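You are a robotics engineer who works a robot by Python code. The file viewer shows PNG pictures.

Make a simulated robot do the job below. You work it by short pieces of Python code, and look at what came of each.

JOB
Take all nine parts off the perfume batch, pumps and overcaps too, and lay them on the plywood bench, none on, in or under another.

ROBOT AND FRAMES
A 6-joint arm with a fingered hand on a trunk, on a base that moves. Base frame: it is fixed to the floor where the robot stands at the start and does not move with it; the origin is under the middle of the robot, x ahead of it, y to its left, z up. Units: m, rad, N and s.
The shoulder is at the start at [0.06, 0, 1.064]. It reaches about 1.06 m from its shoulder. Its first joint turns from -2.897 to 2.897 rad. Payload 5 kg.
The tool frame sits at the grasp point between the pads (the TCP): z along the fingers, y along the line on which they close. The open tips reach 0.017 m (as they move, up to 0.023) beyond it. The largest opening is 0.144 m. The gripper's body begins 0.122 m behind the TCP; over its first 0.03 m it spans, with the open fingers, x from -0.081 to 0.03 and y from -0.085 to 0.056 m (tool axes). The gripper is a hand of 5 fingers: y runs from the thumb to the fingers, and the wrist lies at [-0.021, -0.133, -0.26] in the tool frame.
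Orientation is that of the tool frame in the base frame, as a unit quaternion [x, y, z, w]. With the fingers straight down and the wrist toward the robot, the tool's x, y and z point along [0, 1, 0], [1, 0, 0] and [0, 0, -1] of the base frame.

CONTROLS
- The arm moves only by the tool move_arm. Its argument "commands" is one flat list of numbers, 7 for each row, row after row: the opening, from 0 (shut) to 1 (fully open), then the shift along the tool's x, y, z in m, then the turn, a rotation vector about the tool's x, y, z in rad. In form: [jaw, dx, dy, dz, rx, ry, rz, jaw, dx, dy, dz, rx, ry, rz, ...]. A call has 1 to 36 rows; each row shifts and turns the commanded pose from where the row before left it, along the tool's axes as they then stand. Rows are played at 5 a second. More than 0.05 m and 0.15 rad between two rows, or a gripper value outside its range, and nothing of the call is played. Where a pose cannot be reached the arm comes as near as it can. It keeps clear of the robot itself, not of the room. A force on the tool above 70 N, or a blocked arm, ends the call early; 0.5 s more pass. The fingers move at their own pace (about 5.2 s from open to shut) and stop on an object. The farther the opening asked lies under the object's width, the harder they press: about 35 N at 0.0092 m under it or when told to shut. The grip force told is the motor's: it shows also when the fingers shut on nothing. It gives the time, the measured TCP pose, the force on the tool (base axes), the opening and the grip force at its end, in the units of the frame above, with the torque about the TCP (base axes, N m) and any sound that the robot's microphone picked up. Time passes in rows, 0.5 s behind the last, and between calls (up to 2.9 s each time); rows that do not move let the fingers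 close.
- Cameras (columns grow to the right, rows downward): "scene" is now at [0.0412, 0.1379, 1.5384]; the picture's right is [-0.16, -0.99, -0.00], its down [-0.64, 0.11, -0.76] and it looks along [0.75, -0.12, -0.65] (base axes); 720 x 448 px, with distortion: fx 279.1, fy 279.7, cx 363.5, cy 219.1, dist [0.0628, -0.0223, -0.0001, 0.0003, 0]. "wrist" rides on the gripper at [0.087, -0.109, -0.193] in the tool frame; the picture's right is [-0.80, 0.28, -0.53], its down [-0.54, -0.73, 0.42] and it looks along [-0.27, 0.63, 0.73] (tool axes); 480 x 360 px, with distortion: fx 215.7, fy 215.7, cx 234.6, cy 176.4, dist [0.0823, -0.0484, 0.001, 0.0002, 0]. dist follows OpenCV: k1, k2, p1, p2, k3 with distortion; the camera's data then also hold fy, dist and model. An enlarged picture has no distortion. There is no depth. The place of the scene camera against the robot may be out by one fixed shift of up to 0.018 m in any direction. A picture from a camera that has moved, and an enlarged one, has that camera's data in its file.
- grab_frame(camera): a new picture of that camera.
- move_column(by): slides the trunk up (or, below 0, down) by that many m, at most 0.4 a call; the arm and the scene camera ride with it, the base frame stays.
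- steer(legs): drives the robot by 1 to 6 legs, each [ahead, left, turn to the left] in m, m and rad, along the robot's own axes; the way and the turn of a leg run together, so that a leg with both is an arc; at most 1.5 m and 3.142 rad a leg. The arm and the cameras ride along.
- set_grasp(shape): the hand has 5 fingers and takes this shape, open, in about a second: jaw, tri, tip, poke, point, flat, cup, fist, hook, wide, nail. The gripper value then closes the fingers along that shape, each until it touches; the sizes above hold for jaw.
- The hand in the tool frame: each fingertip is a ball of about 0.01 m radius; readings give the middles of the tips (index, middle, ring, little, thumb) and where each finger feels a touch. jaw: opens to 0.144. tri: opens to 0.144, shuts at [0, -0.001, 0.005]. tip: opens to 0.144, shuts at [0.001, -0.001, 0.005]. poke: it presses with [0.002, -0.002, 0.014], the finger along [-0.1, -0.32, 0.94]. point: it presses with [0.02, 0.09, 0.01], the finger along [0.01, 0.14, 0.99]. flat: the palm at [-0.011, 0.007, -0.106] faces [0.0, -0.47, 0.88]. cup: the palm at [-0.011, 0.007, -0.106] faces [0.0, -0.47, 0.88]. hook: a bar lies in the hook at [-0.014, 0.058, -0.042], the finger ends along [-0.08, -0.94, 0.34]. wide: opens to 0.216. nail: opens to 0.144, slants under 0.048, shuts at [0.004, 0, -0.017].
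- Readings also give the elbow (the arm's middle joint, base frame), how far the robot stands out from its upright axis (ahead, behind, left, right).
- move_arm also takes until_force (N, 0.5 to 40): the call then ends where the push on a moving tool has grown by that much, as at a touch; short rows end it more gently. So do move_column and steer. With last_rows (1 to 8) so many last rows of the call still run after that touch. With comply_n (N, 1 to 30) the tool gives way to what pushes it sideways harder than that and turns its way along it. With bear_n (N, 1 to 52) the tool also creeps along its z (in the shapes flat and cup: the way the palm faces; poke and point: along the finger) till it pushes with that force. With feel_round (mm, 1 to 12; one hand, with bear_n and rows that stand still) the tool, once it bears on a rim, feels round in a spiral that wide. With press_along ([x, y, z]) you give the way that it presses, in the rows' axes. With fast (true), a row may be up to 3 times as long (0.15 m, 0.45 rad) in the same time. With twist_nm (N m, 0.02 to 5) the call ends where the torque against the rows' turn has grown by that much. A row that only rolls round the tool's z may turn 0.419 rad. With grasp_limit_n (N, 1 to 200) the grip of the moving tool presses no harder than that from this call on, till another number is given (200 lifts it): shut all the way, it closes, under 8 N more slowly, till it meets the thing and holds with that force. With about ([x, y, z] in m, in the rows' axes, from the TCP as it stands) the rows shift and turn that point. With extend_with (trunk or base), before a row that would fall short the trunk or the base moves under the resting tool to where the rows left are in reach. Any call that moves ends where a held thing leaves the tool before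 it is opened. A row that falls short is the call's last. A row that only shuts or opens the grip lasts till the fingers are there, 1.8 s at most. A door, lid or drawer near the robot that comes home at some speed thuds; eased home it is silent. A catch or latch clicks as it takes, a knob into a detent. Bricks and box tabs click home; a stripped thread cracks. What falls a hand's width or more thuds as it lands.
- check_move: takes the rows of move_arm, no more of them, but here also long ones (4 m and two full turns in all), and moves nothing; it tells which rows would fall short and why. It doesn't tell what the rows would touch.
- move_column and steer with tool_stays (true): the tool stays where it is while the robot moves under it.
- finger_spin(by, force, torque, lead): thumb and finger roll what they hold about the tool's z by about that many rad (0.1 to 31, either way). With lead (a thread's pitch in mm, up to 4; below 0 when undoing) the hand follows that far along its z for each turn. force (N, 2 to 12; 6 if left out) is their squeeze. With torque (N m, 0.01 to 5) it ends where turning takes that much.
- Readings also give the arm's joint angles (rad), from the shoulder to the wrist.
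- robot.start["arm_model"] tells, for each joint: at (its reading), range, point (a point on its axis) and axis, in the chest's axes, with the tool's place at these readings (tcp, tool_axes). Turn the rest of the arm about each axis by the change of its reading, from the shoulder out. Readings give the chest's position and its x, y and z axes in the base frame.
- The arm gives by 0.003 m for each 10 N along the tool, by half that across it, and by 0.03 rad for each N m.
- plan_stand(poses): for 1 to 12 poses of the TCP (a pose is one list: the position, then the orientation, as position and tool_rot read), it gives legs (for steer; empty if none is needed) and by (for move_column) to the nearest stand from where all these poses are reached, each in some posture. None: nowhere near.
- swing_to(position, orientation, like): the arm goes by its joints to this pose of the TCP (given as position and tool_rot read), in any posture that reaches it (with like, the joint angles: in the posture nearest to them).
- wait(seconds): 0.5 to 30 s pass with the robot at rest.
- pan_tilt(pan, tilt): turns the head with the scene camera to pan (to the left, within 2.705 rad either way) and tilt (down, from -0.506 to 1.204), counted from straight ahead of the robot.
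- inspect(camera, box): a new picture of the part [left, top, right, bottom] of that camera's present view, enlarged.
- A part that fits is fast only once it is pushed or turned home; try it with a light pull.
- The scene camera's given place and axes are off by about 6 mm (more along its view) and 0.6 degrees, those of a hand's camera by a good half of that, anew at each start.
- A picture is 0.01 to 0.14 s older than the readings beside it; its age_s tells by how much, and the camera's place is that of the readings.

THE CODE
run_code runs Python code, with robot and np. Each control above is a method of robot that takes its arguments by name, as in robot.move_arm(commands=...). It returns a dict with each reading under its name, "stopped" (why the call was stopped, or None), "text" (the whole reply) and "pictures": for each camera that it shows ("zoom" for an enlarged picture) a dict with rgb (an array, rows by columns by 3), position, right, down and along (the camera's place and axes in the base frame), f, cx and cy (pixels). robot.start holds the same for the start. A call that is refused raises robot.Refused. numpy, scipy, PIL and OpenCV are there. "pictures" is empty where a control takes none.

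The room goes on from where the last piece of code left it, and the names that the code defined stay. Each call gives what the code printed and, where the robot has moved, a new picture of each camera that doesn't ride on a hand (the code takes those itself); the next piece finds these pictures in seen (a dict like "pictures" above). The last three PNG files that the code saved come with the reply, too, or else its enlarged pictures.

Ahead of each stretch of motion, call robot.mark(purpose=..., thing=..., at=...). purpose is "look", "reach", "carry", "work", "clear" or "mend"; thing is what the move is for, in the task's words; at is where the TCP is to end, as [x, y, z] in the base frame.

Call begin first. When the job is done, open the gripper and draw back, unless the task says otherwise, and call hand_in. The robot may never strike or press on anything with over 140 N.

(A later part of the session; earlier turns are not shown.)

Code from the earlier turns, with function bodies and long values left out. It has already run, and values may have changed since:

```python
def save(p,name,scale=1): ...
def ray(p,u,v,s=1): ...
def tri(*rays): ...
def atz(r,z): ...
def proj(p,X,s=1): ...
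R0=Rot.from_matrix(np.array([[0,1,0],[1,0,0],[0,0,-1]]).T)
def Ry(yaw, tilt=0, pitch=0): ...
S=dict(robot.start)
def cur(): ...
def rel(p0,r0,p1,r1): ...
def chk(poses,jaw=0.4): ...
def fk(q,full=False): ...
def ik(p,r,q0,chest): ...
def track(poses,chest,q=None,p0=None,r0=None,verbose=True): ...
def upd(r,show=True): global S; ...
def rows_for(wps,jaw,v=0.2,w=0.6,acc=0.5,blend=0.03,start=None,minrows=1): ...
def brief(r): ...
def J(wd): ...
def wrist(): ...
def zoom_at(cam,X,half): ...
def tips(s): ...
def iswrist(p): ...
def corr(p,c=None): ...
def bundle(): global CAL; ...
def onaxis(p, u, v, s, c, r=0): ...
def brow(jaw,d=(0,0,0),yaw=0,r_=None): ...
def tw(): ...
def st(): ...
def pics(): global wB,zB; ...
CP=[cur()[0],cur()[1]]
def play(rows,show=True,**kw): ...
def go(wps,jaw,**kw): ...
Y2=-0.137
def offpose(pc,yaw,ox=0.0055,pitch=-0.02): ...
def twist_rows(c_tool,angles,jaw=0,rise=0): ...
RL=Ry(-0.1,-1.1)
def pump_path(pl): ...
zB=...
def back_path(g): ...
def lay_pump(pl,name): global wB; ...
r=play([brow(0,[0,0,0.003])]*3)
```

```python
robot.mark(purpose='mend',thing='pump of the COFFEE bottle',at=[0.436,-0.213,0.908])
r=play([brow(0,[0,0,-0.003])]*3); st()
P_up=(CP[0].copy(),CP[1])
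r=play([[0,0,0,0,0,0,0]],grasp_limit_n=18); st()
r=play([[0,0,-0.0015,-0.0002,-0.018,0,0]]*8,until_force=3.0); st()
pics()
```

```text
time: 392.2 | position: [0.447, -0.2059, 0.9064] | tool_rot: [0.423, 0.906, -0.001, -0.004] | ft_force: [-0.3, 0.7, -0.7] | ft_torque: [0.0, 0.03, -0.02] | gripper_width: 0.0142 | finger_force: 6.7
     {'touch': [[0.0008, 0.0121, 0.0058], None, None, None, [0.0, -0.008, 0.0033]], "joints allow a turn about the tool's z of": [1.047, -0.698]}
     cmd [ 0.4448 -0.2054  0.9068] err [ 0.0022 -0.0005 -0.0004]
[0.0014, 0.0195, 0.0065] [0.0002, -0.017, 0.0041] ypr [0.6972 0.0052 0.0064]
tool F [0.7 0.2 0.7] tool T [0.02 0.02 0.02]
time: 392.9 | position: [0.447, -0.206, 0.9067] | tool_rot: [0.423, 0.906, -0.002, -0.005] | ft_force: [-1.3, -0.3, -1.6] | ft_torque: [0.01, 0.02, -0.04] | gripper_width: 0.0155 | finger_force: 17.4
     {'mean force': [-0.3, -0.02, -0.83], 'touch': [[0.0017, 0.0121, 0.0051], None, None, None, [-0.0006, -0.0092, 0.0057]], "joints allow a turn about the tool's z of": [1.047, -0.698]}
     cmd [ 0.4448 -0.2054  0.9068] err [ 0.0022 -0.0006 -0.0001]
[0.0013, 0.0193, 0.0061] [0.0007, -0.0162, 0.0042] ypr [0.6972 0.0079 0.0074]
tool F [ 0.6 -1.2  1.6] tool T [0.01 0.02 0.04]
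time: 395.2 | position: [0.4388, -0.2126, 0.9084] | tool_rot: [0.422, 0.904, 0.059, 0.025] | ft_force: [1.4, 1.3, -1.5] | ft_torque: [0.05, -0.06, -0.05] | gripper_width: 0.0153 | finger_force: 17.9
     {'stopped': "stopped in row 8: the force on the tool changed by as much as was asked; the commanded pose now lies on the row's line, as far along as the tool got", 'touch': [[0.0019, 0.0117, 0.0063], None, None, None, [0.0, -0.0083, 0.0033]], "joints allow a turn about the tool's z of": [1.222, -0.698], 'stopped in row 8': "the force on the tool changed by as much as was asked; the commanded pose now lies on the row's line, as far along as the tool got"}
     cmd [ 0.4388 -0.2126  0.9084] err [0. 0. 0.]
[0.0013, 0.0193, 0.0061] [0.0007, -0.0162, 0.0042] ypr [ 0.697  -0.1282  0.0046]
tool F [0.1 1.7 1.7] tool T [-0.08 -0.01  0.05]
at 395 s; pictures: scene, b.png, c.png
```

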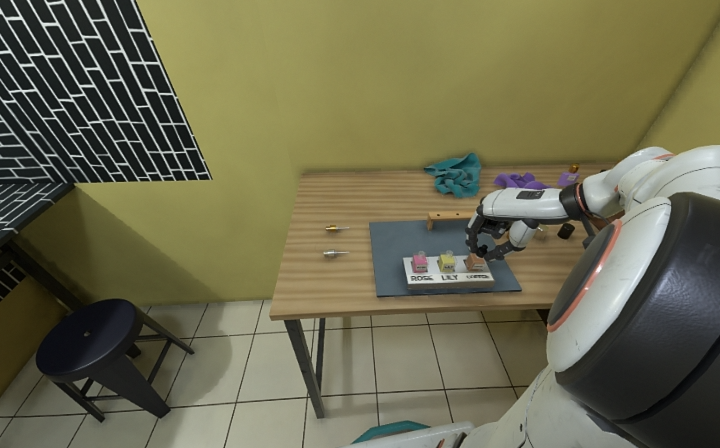

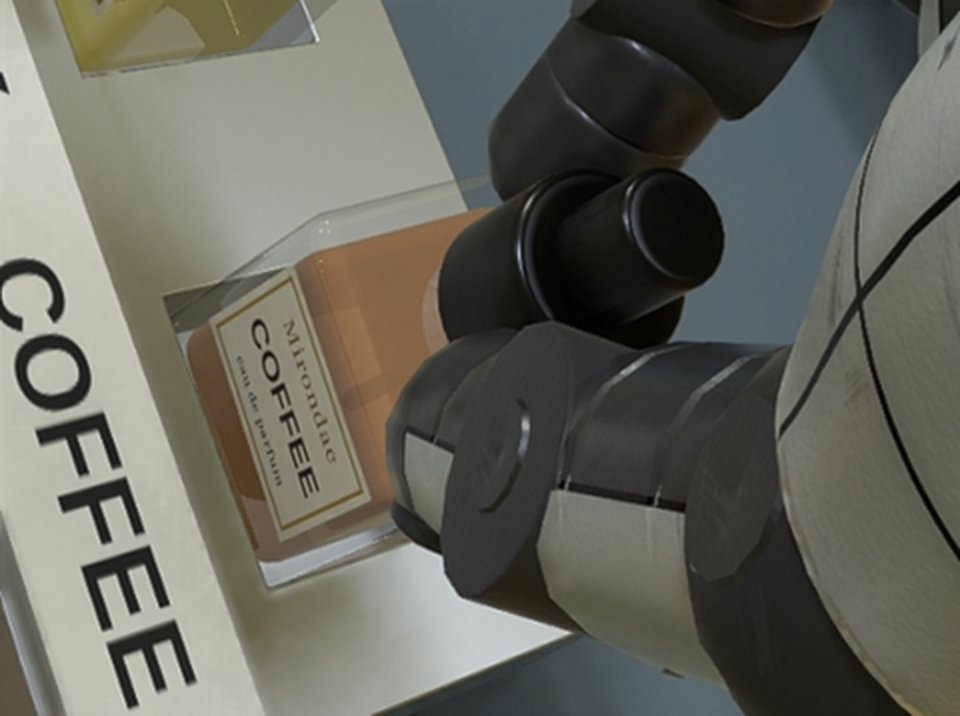

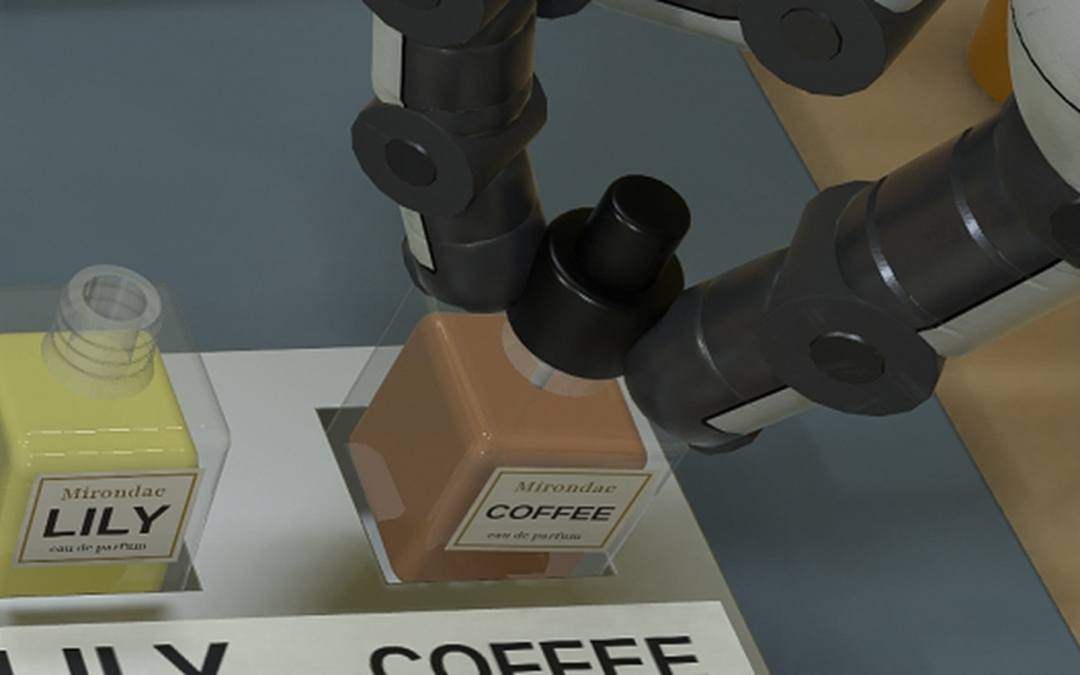

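```python
robot.mark(purpose='work',thing='pump of the COFFEE bottle',at=[0.437,-0.214,0.911])
r=play([[0,0,-0.0011,-0.001,-0.006,0,0]]*2+[[0]*7]*2); st(); print(cur()[1].inv().apply(r['mean force']))
pics()
```

```text
time: 396.3 | position: [0.4359, -0.2123, 0.9097] | tool_rot: [0.423, 0.904, 0.061, 0.025] | ft_force: [3.8, 1.1, 0.2] | ft_torque: [0.0, 0.0, -0.02] | gripper_width: 0.0153 | finger_force: 18.1
     {'mean force': [3.62, 1.97, -0.29], 'touch': [[0.0024, 0.0127, 0.0059], None, None, None, [0.0006, -0.0065, 0.0043]], "joints allow a turn about the tool's z of": [1.222, -0.698]}
     cmd [ 0.4369 -0.2142  0.9101] err [-0.001   0.0019 -0.0004]
[0.0029, 0.02, 0.0061] [-0.0001, -0.0151, 0.0046] ypr [ 0.6951 -0.1318  0.0065]
tool F [-1.6  3.6  0.3] tool T [-0.   -0.    0.02]
[-0.8106  3.9687  0.8133]
at 396 s; pictures: scene, b.png, c.png
```

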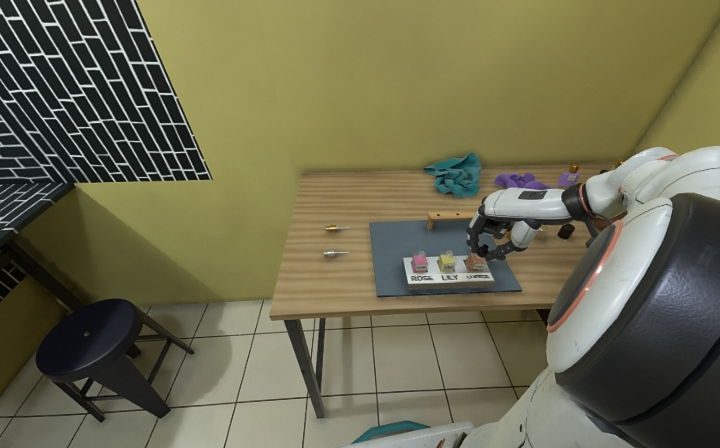

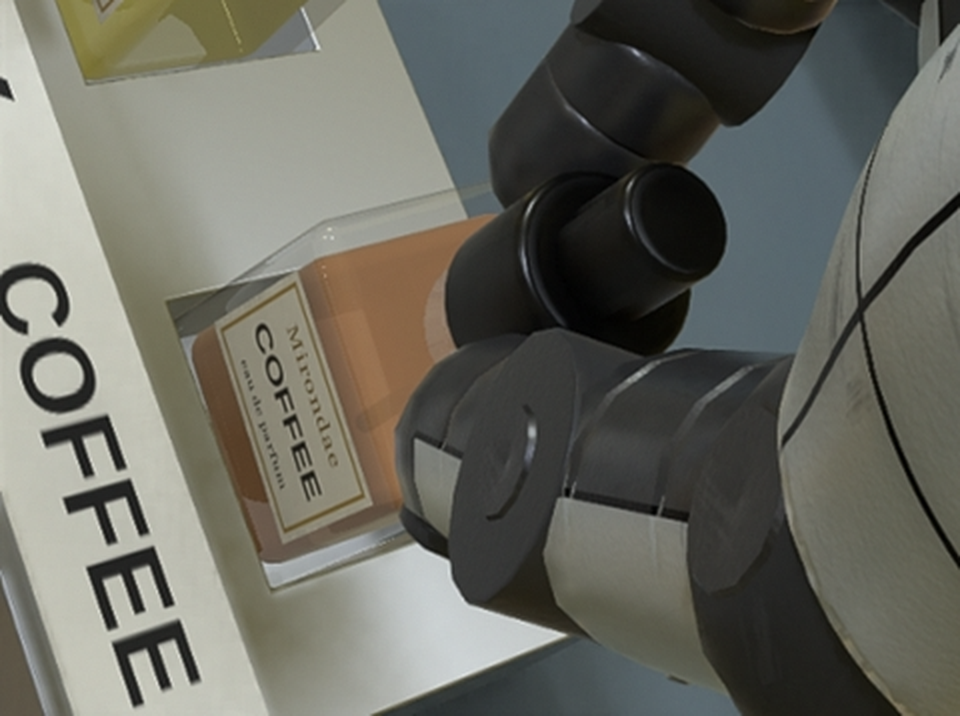

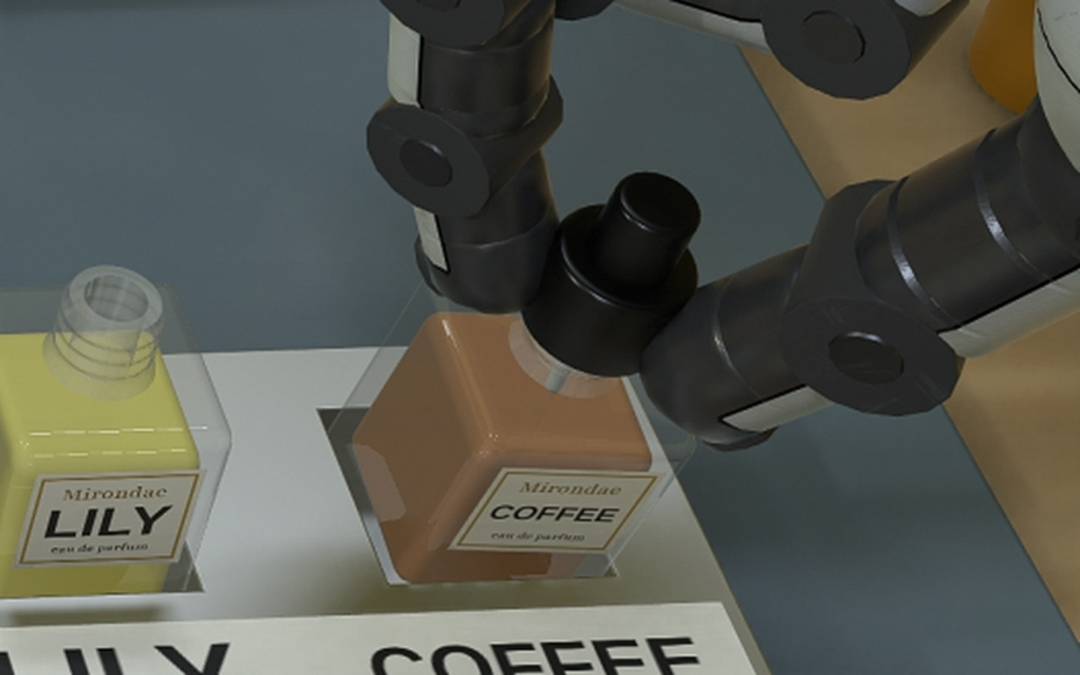

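```python
robot.mark(purpose='work',thing='pump of the COFFEE bottle',at=[0.4444,-0.2046,0.918])
r=go([([0.4446,-0.2048,0.9118],P_up[1]),([0.4440,-0.2046,0.918],P_up[1])],0,v=0.02,w=0.2,acc=0.1,blend=0.002); st()
pics()
```

```text
time: 398.2 | position: [0.4429, -0.2046, 0.917] | tool_rot: [0.421, 0.907, -0.001, -0.002] | ft_force: [-0.1, -0.3, 0.4] | ft_torque: [0.01, 0.02, -0.03] | gripper_width: 0.0153 | finger_force: 18.0
     {'touch': [[0.0007, 0.012, 0.0048], None, None, None, [0.0008, -0.0078, 0.0047]], "joints allow a turn about the tool's z of": [5.061, -0.698]}
     cmd [ 0.444  -0.2046  0.918 ] err [-0.0011  0.     -0.001 ]
[0.0012, 0.019, 0.0049] [0.0011, -0.0159, 0.0033] ypr [0.7017 0.0035 0.0028]
tool F [-0.2 -0.3 -0.4] tool T [0.01 0.02 0.03]
at 398 s; pictures: scene, b.png, c.png
```

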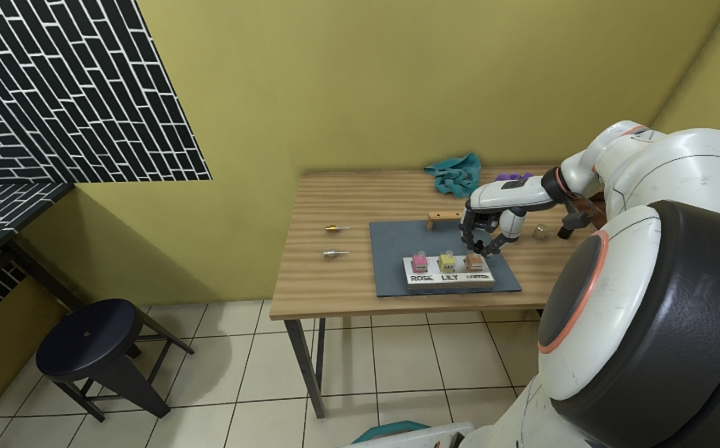

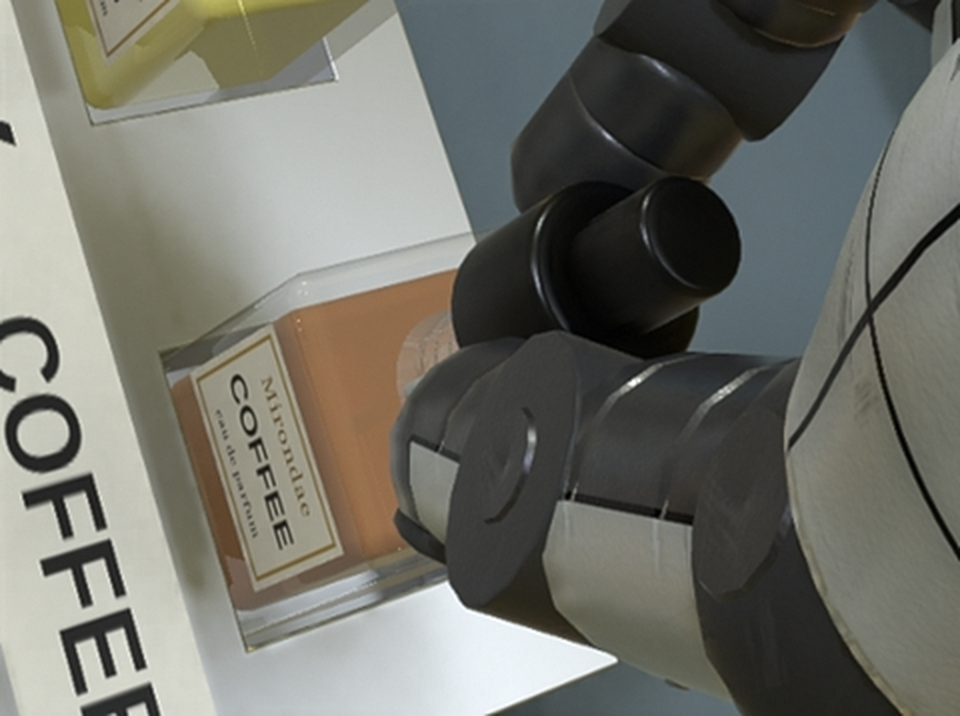

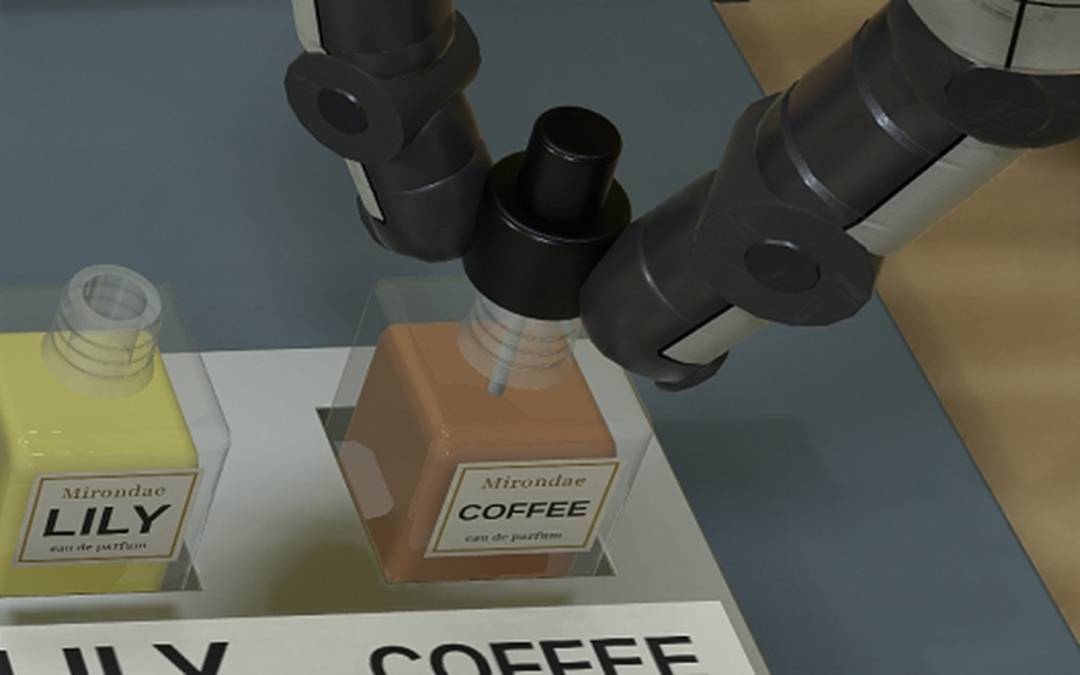

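```python
pl=[0.485,0.138]; name='pump of the COFFEE bottle'
rows=rows_for(pump_path(pl),0,start=(CP[0].copy(),CP[1]),v=0.13,w=0.6,acc=0.3,blend=0.025)
t=robot.check_move(commands=[float(x) for row in rows for x in row])['text']; print(len(rows),t[:200])
assert t.startswith('every')
robot.mark(purpose='carry',thing=name,at=[pl[0],pl[1]+0.004,0.832])
r=play(rows,grasp_limit_n=8); assert r['stopped'] is None
r=play([brow(0,[0,0.0005,-0.003])]*10,until_force=2.5); st()
save(zoom_at('wrist',cur()[0],60),'a.png',2)
save(zoom_at('scene',cur()[0],60),'b.png',1.5)
```

```text
26 would fall short: row 10, 11, 12, 13, 14, 15, 16, 17, 18, 19, 20, 21, 22, 23, 24, 25, 26 (row 10: the arm would meet the robot's body; short by 0.005 m and 0.017 rad; another posture of the arm reache
Traceback (most recent call last):
  File "code101", line 4, in <module>
    assert t.startswith('every')
           ~~~~~~~~~~~~^^^^^^^^^
AssertionError
at 398 s; pictures: scene
```

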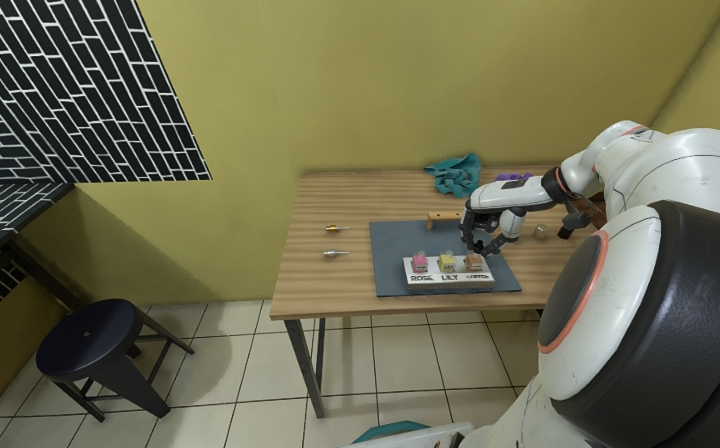

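```python
print(t); print((RL*R0.inv()).as_euler('ZYX'), RL.as_matrix().round(3))
def chk(wps,jaw=0,**kw):
    rows=rows_for(wps,jaw,start=(CP[0].copy(),CP[1]),**kw)
    return len(rows),robot.check_move(commands=[float(x) for row in rows for x in row])['text'][:260]
kw=dict(v=0.13,w=0.6,acc=0.3,blend=0.025)
x0,y0=CP[0][:2]
for plx in (0.485,0.50):
  for ya,xm,zm in ((0.7,0.50,0.985),(0.4,0.50,0.985),(0.4,0.52,0.97),(0.2,0.54,0.97)):
    wps=[([x0,y0,0.985],Ry(ya)),([xm,-0.03,zm],Ry(0,-0.35)),([plx,0.138,0.905],RL),([plx,0.138,0.83],RL)]
    print(plx,ya,xm,zm,chk(wps,**kw))
```

```text
would fall short: row 10, 11, 12, 13, 14, 15, 16, 17, 18, 19, 20, 21, 22, 23, 24, 25, 26 (row 10: the arm would meet the robot's body; short by 0.005 m and 0.017 rad; another posture of the arm reaches the last pose; with extend_with the robot looks for a place from which the rows are in reach)
fingertips at the last pose, as now bent (base frame): [[0.502, 0.133, 0.85], [0.486, 0.207, 0.901], [0.484, 0.206, 0.926], [0.483, 0.204, 0.946], [0.467, 0.137, 0.851]]
[-0.1  0.  -1.1] [[ 0.045  0.995 -0.089]
 [ 0.451 -0.1   -0.887]
 [-0.891  0.    -0.454]]
0.485 0.7 0.5 0.985 (27, 'every row is in reach\nfingertips at the last pose, as now bent (base frame): [[0.502, 0.132, 0.824], [0.486, 0.207, 0.875], [0.484, 0.206, 0.9], [0.483, 0.204, 0.92], [0.467, 0.137, 0.825]]')
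0.485 0.4 0.5 0.985 (27, 'every row is in reach\nfingertips at the last pose, as now bent (base frame): [[0.502, 0.132, 0.824], [0.486, 0.207, 0.875], [0.484, 0.206, 0.9], [0.483, 0.204, 0.92], [0.467, 0.136, 0.825]]')
0.485 0.4 0.52 0.97 (27, 'every row is in reach\nfingertips at the last pose, as now bent (base frame): [[0.502, 0.132, 0.824], [0.486, 0.207, 0.875], [0.484, 0.206, 0.9], [0.483, 0.204, 0.919], [0.467, 0.136, 0.824]]')
0.485 0.2 0.54 0.97 (28, 'every row is in reach\nfingertips at the last pose, as now bent (base frame): [[0.502, 0.132, 0.824], [0.486, 0.207, 0.875], [0.484, 0.206, 0.9], [0.483, 0.204, 0.919], [0.467, 0.136, 0.824]]')
0.5 0.7 0.5 0.985 (27, 'every row is in reach\nfingertips at the last pose, as now bent (base frame): [[0.517, 0.132, 0.824], [0.501, 0.207, 0.876], [0.499, 0.206, 0.901], [0.498, 0.204, 0.92], [0.482, 0.137, 0.825]]')
0.5 0.4 0.5 0.985 (27, 'every row is in reach\nfingertips at the last pose, as now bent (base frame): [[0.517, 0.132, 0.824], [0.501, 0.207, 0.875], [0.499, 0.206, 0.9], [0.498, 0.204, 0.919], [0.482, 0.137, 0.825]]')
0.5 0.4 0.52 0.97 (27, 'every row is in reach\nfingertips at the last pose, as now bent (base frame): [[0.517, 0.132, 0.824], [0.501, 0.207, 0.875], [0.499, 0.206, 0.9], [0.498, 0.204, 0.92], [0.482, 0.137, 0.825]]')
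0.5 0.2 0.54 0.97 (28, 'every row is in reach\nfingertips at the last pose, as now bent (base frame): [[0.517, 0.132, 0.824], [0.501, 0.207, 0.875], [0.499, 0.206, 0.9], [0.498, 0.204, 0.919], [0.482, 0.137, 0.825]]')
at 398 s; pictures: scene
```

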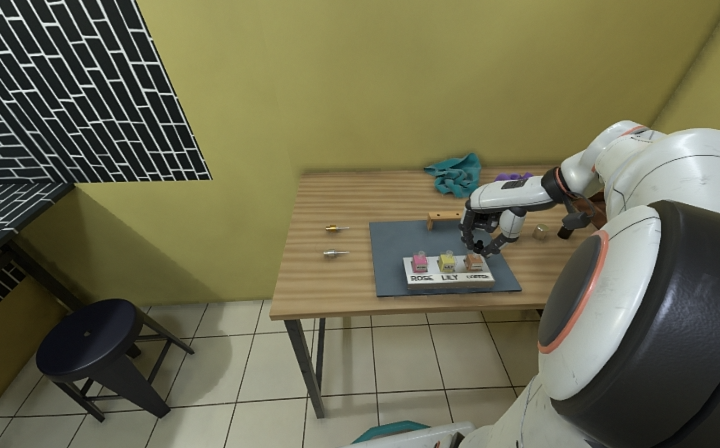

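```python
pl=[0.488,0.138]
wps=[([x0,y0,0.99],Ry(0.7)),([0.51,-0.03,0.98],Ry(0,-0.35)),([pl[0],pl[1],0.905],RL),([pl[0],pl[1],0.856],RL)]
n,t=chk(wps,**kw); print(n,t[:40]); assert t.startswith('every')
robot.mark(purpose='carry',thing=name,at=[pl[0],pl[1]+0.004,0.832])
r=go(wps,0,grasp_limit_n=8,**kw); assert r['stopped'] is None
r=play([brow(0,[0,0.0005,-0.003])]*10,until_force=2.5); st()
save(zoom_at('wrist',cur()[0],60),'a.png',2)
save(zoom_at('scene',cur()[0],60),'b.png',1.5)
```

```text
26 every row is in reach
fingertips at the 
time: 404.0 | position: [0.4864, 0.1386, 0.8527] | tool_rot: [0.628, 0.573, -0.39, 0.354] | ft_force: [-0.4, 0.0, -0.6] | ft_torque: [0.01, -0.02, 0.02] | gripper_width: 0.0147 | finger_force: 8.8
     {'touch': [[0.0014, 0.0111, 0.0053], None, None, None, [-0.0007, -0.0077, 0.0042]], "joints allow a turn about the tool's z of": [1.047, -2.618]}
     cmd [0.488 0.138 0.856] err [-0.0016  0.0006 -0.0033]
time: 406.3 | position: [0.4872, 0.1403, 0.8335] | tool_rot: [0.628, 0.573, -0.39, 0.354] | ft_force: [-0.3, -0.7, 0.0] | ft_torque: [-0.01, -0.01, -0.01] | gripper_width: 0.0147 | finger_force: 7.8
     {'stopped': "stopped in row 9: the force on the tool changed by as much as was asked; the commanded pose now lies on the row's line, as far along as the tool got", 'touch': [[0.0014, 0.0122, 0.0063], None, None, None, [-0.0013, -0.0085, 0.0037]], "joints allow a turn about the tool's z of": [1.047, -2.618], 'stopped in row 9': "the force on the tool changed by as much as was asked; the commanded pose now lies on the row's line, as far along as the tool got"}
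     cmd [0.4872 0.1403 0.8335] err [0. 0. 0.]
[0.001, 0.0179, 0.0061] [-0.0015, -0.017, 0.0052] ypr [-0.093   0.0023 -1.1094]
tool F [-0.3 -0.2  0.6] tool T [ 0.   -0.01  0.01]
at 406 s; pictures: scene, a.png, b.png
```

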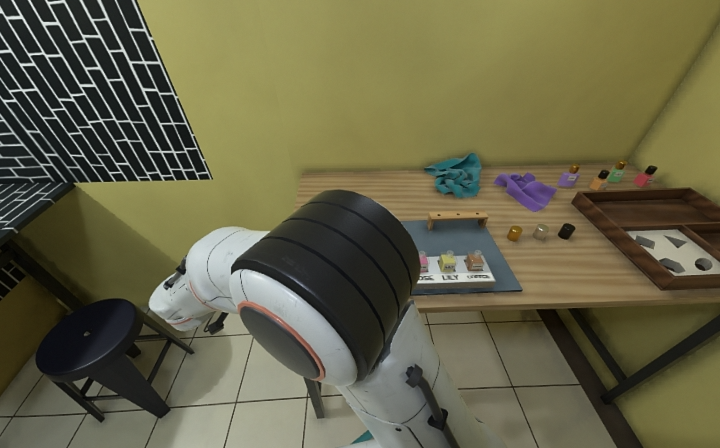

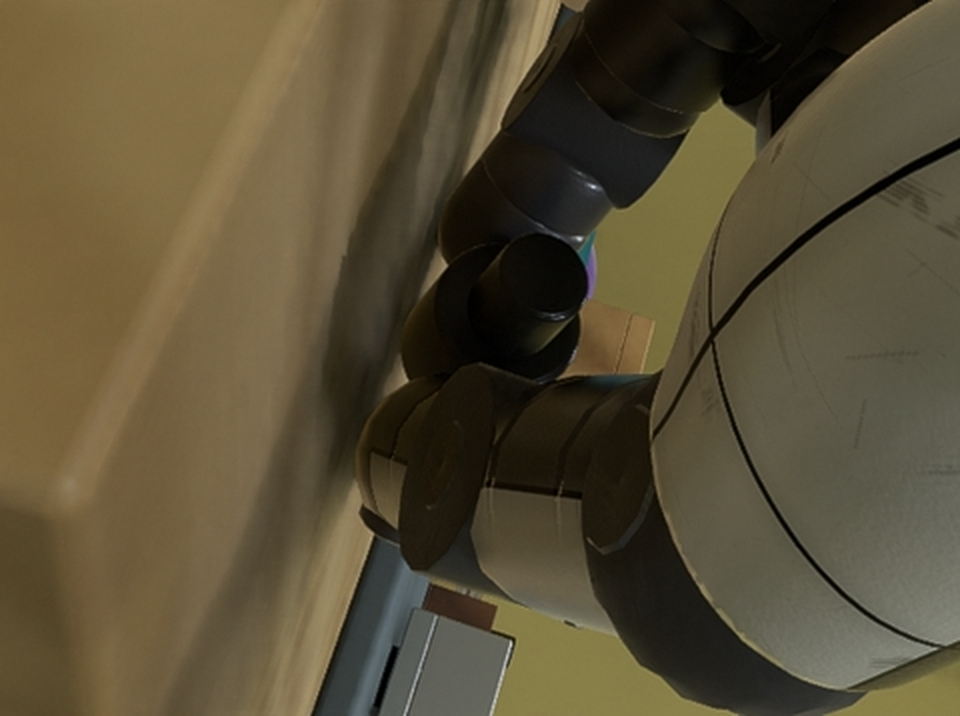

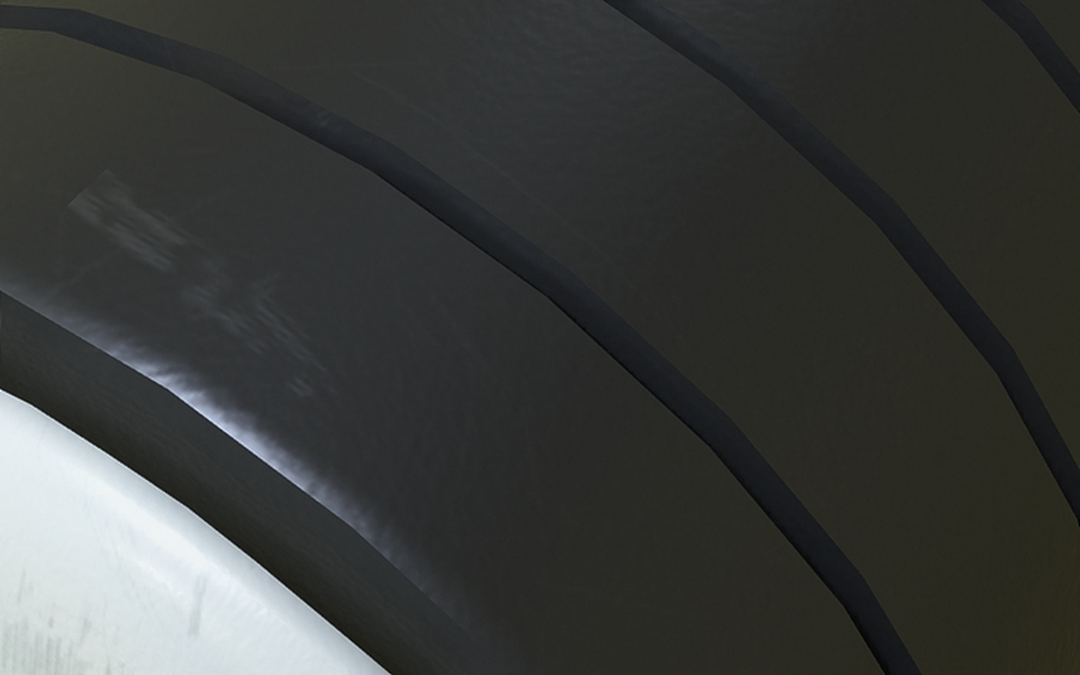

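```python
robot.mark(purpose='clear',thing=name,at=list(S['position']))
r=play([[J(0.04),0,0,0,0,0,0]]); st()
wB=zoom_at('wrist',cur()[0],60); save(wB,'a.png',2)
zA=zoom_at('scene',[0.45,-0.17,0.88],35); save(zA,'b.png',1.5)
zC=zoom_at('scene',[0.46,-0.42,0.83],90); save(zC,'c.png',1.5)
```

```text
time: 408.0 | position: [0.4873, 0.1402, 0.8334] | tool_rot: [0.628, 0.573, -0.39, 0.354] | ft_force: [0.2, 0.3, 0.6] | ft_torque: [-0.03, 0.02, 0.01] | gripper_width: 0.0394 | finger_force: 0.1
     {'mean force': [-0.35, -0.02, 0.38], "joints allow a turn about the tool's z of": [1.047, -2.618]}
     cmd [0.4872 0.1403 0.8335] err [ 0.0001 -0.0001 -0.0001]
[-0.0001, 0.0303, 0.0061] [0.0006, -0.0319, 0.0047] ypr [-0.093   0.0023 -1.1094]
tool F [-0.4  0.2 -0.6] tool T [-0.   -0.03 -0.02]
at 408 s; pictures: scene, a.png, b.png, c.png
```

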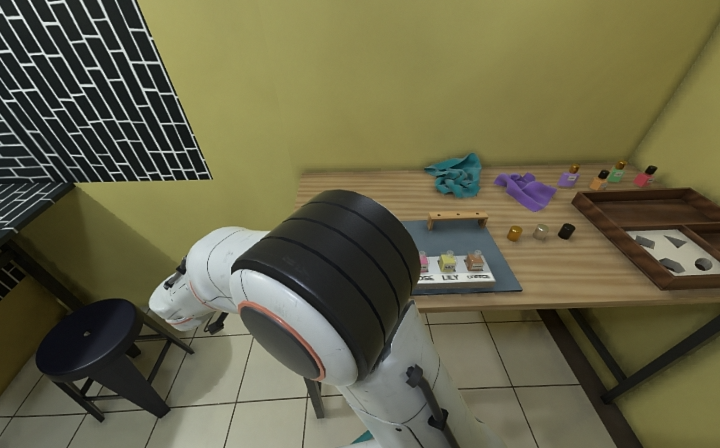

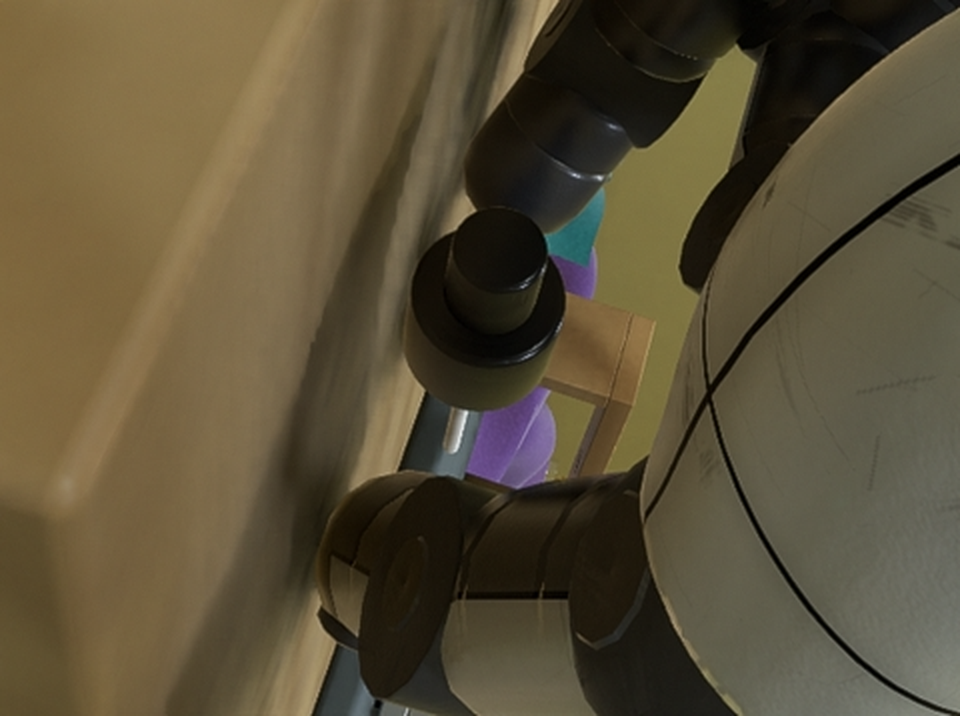

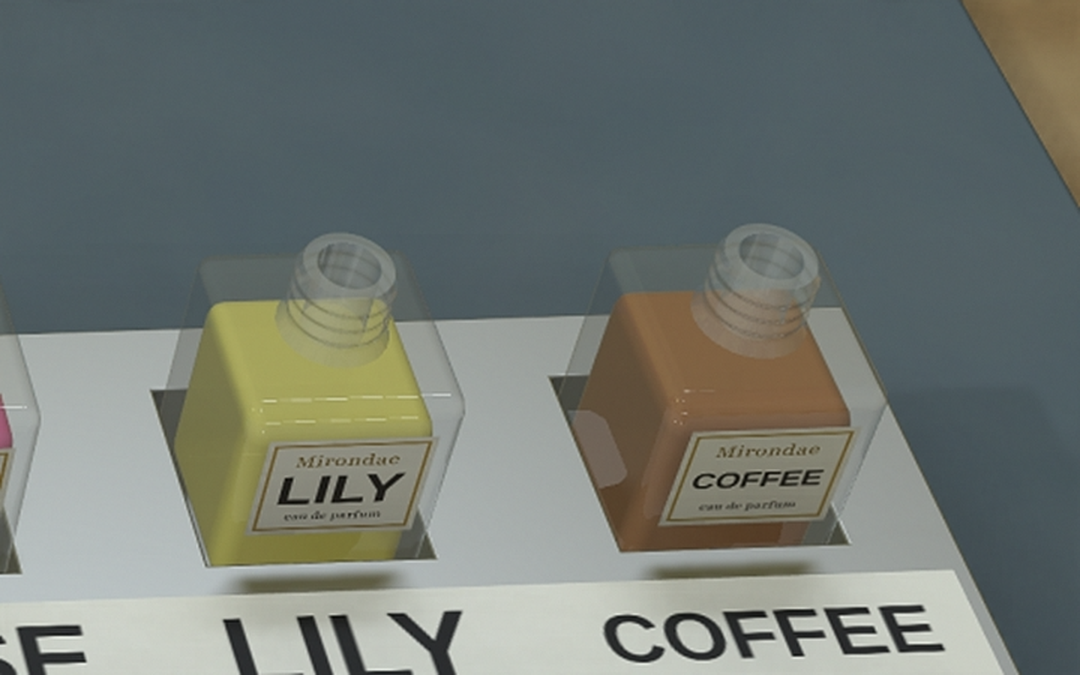

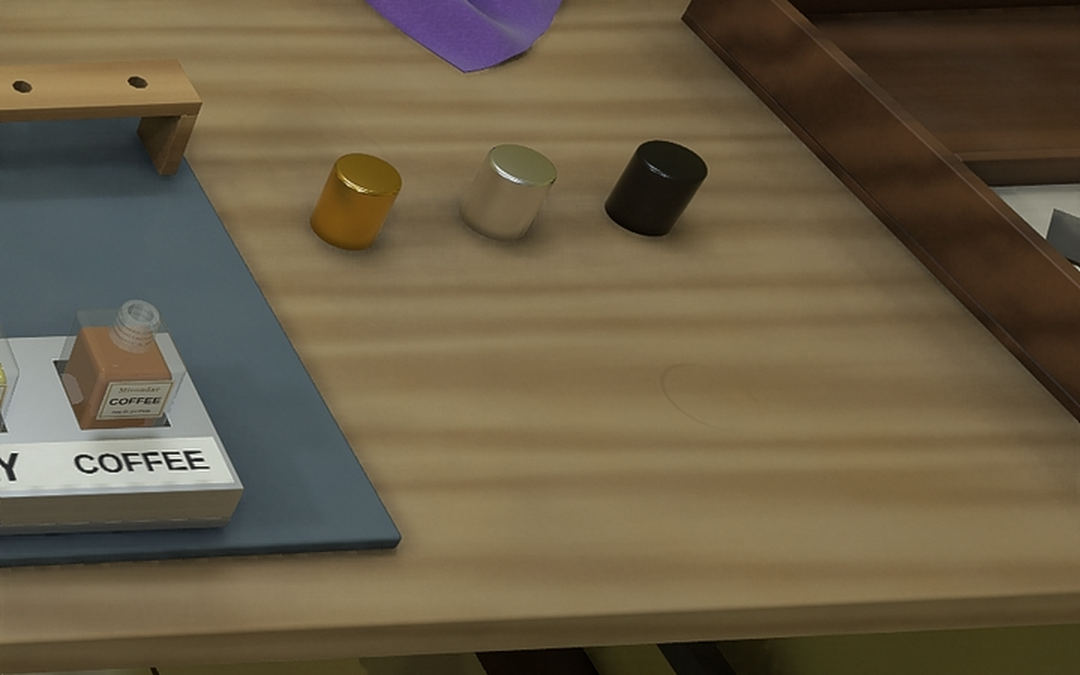

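```python
cA=corr(zA); cC=corr(zC)
print('LILY',atz(ray(cA,349,265,1.5),0.903),'COFFEE',atz(ray(cA,768,256,1.5),0.903))
print('pocket COFFEE',[atz(ray(cA,u,v,1.5),0.852).round(4) for u,v in((550,377),(622,552),(851,544))])
print('pocket LILY',[atz(ray(cA,u,v,1.5),0.852).round(4) for u,v in((150,391),(206,567),(438,559))])
print('tray',[atz(ray(cC,u,v,1.5),0.82).round(3) for u,v in((683,18),(1078,420))],'mat',[atz(ray(cC,u,v,1.5),0.822).round(3) for u,v in((400,543),(190,165))],'edge',[atz(ray(cC,u,v,1.5),0.82).round(3) for u,v in((400,618),(1070,595))])
GZ=0.878
g=np.array([0.4450,-0.2050,GZ])
wps=[(CP[0]+[0,0,0.07],CP[1]),([0.50,-0.02,0.965],Ry(-0.05,-0.45)),([g[0],g[1],0.955],Ry(Y2))]
print(chk(wps,J(0.04),v=0.2,w=0.65,acc=0.4,blend=0.035))
print(chk(wps+[(g,Ry(Y2)),(g+[0,0,0.06],Ry(Y2)),([0.424,-0.51,0.93],Ry(Y2)),([0.424,-0.51,0.855],Ry(Y2))],J(0.04),v=0.4,w=1.2,acc=1,blend=0.01))
```

```text
LILY [ 0.4533 -0.1396  0.903 ] COFFEE [ 0.4444 -0.2024  0.903 ]
pocket COFFEE [array([ 0.4676, -0.1904,  0.852 ]), array([ 0.4319, -0.186 ,  0.852 ]), array([ 0.4274, -0.2218,  0.852 ])]
pocket LILY [array([ 0.4757, -0.1255,  0.852 ]), array([ 0.44  , -0.1211,  0.852 ]), array([ 0.4354, -0.1572,  0.852 ])]
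tray [array([ 0.666, -0.65 ,  0.82 ]), array([ 0.39 , -0.617,  0.82 ])] mat [array([ 0.38 , -0.301,  0.822]), array([ 0.598, -0.328,  0.822])] edge [array([ 0.351, -0.283,  0.82 ]), array([ 0.317, -0.539,  0.82 ])]
(17, 'every row is in reach\nfingertips at the last pose, as now bent (base frame): [[0.472, -0.208, 0.947], [0.436, -0.215, 1.022], [0.428, -0.239, 1.032], [0.424, -0.254, 1.04], [0.411, -0.199, 0.948]]')
(16, 'every row is in reach\nfingertips at the last pose, as now bent (base frame): [[0.449, -0.513, 0.846], [0.413, -0.52, 0.921], [0.406, -0.543, 0.932], [0.401, -0.559, 0.939], [0.388, -0.504, 0.847]]')
at 408 s; pictures: scene
```

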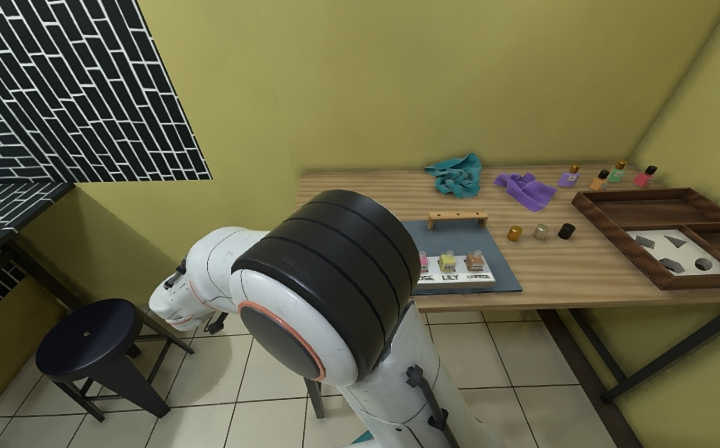

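```python
YB=-0.127; g=np.array([0.446,-0.205,GZ])
robot.mark(purpose='clear',thing=name,at=[0.495,0.125,0.93])
r=go([(CP[0]+[0,0,0.05],CP[1]),([0.495,0.125,0.93],Ry(-0.1,-0.98))],J(0.04),v=0.16,w=0.6,acc=0.4,blend=0.02)
assert r['stopped'] is None
robot.mark(purpose='reach',thing='COFFEE bottle',at=list(g))
r=robot.set_grasp(shape='tri'); upd(r,False); brief(r)
wps=[([0.50,-0.02,0.965],Ry(-0.08,-0.45)),([g[0],g[1],0.95],Ry(YB)),(g,Ry(YB))]
k2=dict(v=0.18,w=0.6,acc=0.35,blend=0.035)
n,t=chk(wps,J(0.062),**k2); print(n,t[:200]); assert t.startswith('every')
r=go(wps,J(0.062),**k2); st(); print(S['fingertips'])
save(zoom_at('scene',[0.57,0.12,0.83],55),'a.png',1.5)
pics()
```

```text
time: 409.6 | position: [0.4955, 0.1264, 0.9281] | tool_rot: [0.657, 0.59, -0.35, 0.313] | ft_force: [-0.1, -0.7, -0.8] | ft_torque: [0.0, -0.03, 0.02] | gripper_width: 0.0394 | finger_force: 0.1
     {"joints allow a turn about the tool's z of": [1.047, -2.443]}
     cmd [0.495 0.125 0.93 ] err [ 0.0005  0.0014 -0.0019]
time: 410.5 | position: [0.4955, 0.1265, 0.9278] | tool_rot: [0.656, 0.59, -0.35, 0.314] | ft_force: [0.6, 0.2, 0.6] | ft_torque: [0.01, -0.03, 0.02] | gripper_width: 0.1368 | finger_force: 0.2
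17 every row is in reach
fingertips at the last pose, as now bent (base frame): [[0.521, -0.202, 0.869], [0.515, -0.226, 0.869], [0.429, -0.238, 0.954], [0.426, -0.254, 0.963], [0.362, -0.193, 0.872]]
time: 414.4 | position: [0.4434, -0.2048, 0.8776] | tool_rot: [0.752, 0.659, 0.003, -0.003] | ft_force: [0.5, 0.9, 0.1] | ft_torque: [-0.04, 0.0, 0.0] | gripper_width: 0.062 | finger_force: 0.1
     {"joints allow a turn about the tool's z of": [0.175, -1.571]}
     cmd [ 0.446 -0.205  0.878] err [-0.0026  0.0002 -0.0004]
[0.0123, 0.0413, 0.0065] [0.001, -0.0414, 0.0044] ypr [-0.1316  0.0006  0.0085]
tool F [ 1.   0.4 -0.1] tool T [-0.01 -0.04 -0.  ]
[[0.0123, 0.0413, 0.0065], [-0.0118, 0.0416, 0.0057], [-0.0358, -0.0098, -0.0789], [-0.0512, -0.0114, -0.0864], [0.001, -0.0414, 0.0044]]
at 414 s; pictures: scene, a.png, b.png, c.png
```

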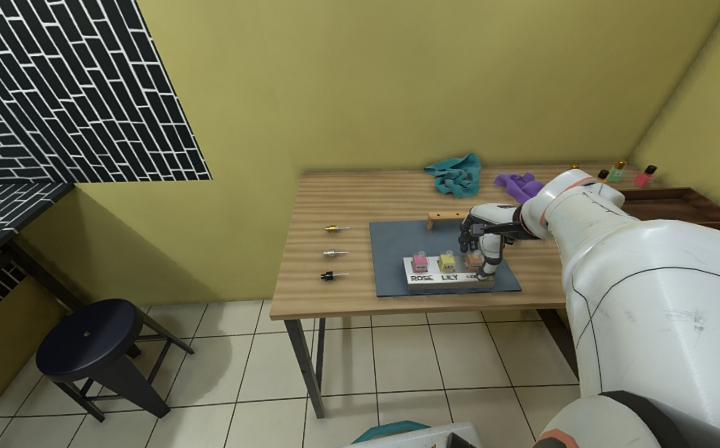

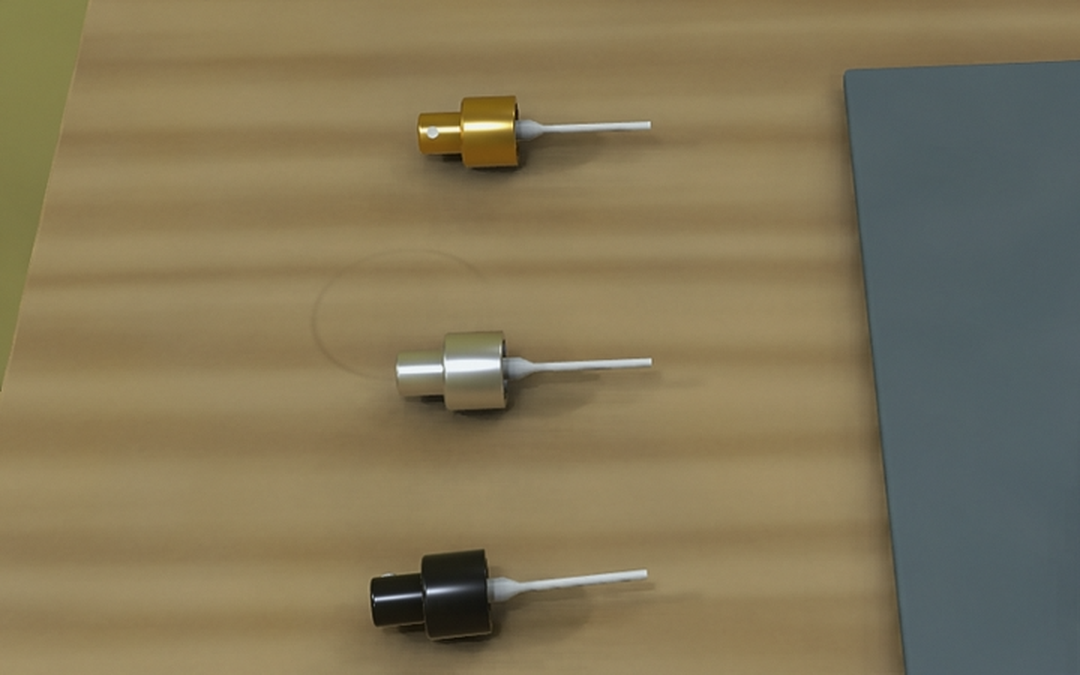

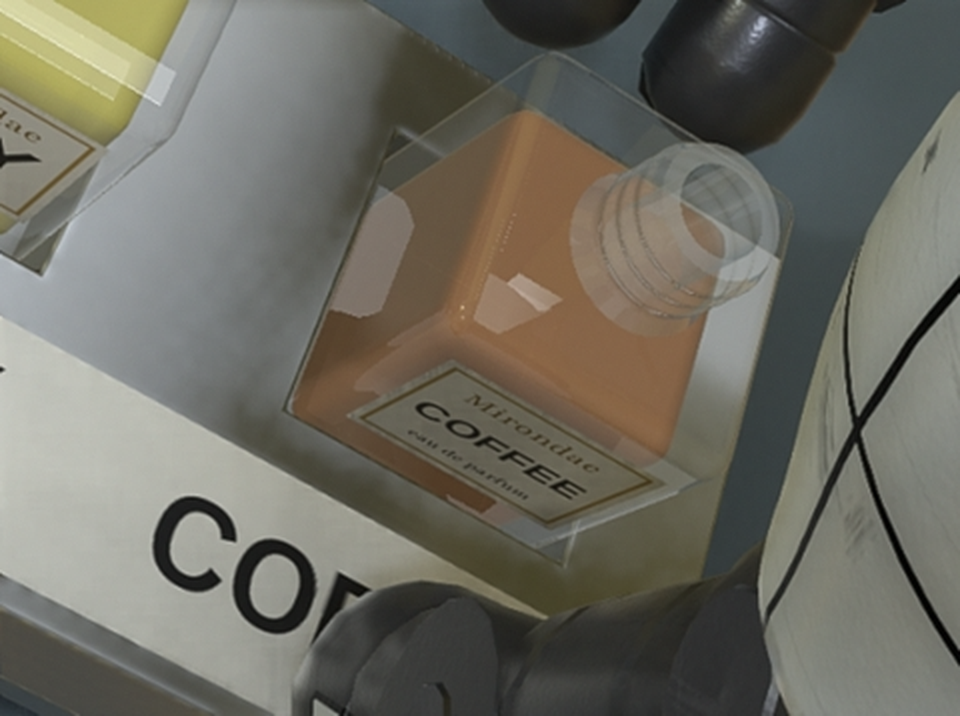

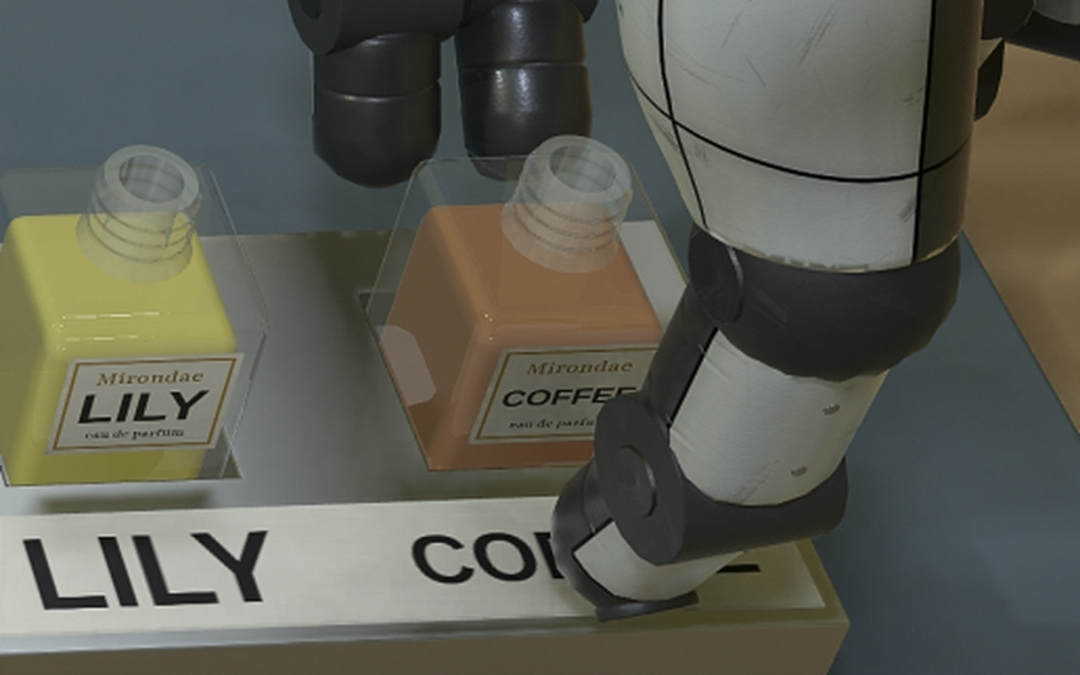

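```python
X,e=tri(ray(corr(wB),722,211,2),ray(corr(zB),585,170,1.5)); p_,r_=cur(); print(X,e,r_.inv().apply(X-p_))
for a,b in(((284,410),(429,470)),((393,126),(357,292))):
    X,e=tri(ray(corr(wB),*a,2),ray(corr(zB),*b,1.5)); print(X,e,r_.inv().apply(X-p_))
for T in tips(S)[[0,1,4]]: print(proj(corr(wB),T,2),proj(corr(zB),T,1.5))
```

```text
[ 0.446  -0.2052  0.9005] [0.0002922567414992118, 0.0002922567414991865] [ 0.0002  0.0027 -0.0229]
[ 0.4317 -0.1859  0.8524] [0.0004239030441427136, 0.000423903044142735] [ 0.017  -0.0141  0.0253]
[ 0.4679 -0.1907  0.8516] [0.00013965830786995457, 0.00013965830787011585] [0.017  0.0225 0.0262]
[564.3343 -46.5391] [379.7822 119.68  ]
[735.1545  58.6053] [530.2546 111.3317]
[422.4682 696.9455] [635.6797 524.1467]
at 414 s; pictures: none, as the robot has not moved
```

```python
r=play([[J(0.05),0,0.001,0,0,0,0],[J(0.04),0,0.001,0,0,0,0],[0]*7],grasp_limit_n=11); st(); print(S['fingertips'])
pics()
```

```text
time: 416.5 | position: [0.446, -0.2047, 0.8762] | tool_rot: [0.751, 0.66, 0.002, -0.002] | ft_force: [3.4, -0.8, -0.5] | ft_torque: [-0.01, -0.05, -0.02] | gripper_width: 0.0289 | finger_force: 11.1
     {'touch': [[0.0115, 0.0162, 0.0059], [-0.0118, 0.0164, 0.0064], None, None, [0.0005, -0.0183, 0.0045]], "joints allow a turn about the tool's z of": [0.175, -1.571]}
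     cmd [ 0.448  -0.2053  0.878 ] err [-0.002   0.0006 -0.0018]
[0.0119, 0.0246, 0.0053] [0.0, -0.0256, 0.0034] ypr [-0.1288  0.0004  0.0056]
tool F [-0.4  3.5  0.5] tool T [-0.05 -0.    0.02]
[[0.0119, 0.0246, 0.0053], [-0.0118, 0.024, 0.0054], [-0.0348, -0.0098, -0.0853], [-0.0511, -0.0106, -0.0946], [0.0, -0.0256, 0.0034]]
at 417 s; pictures: scene, b.png, c.png
```

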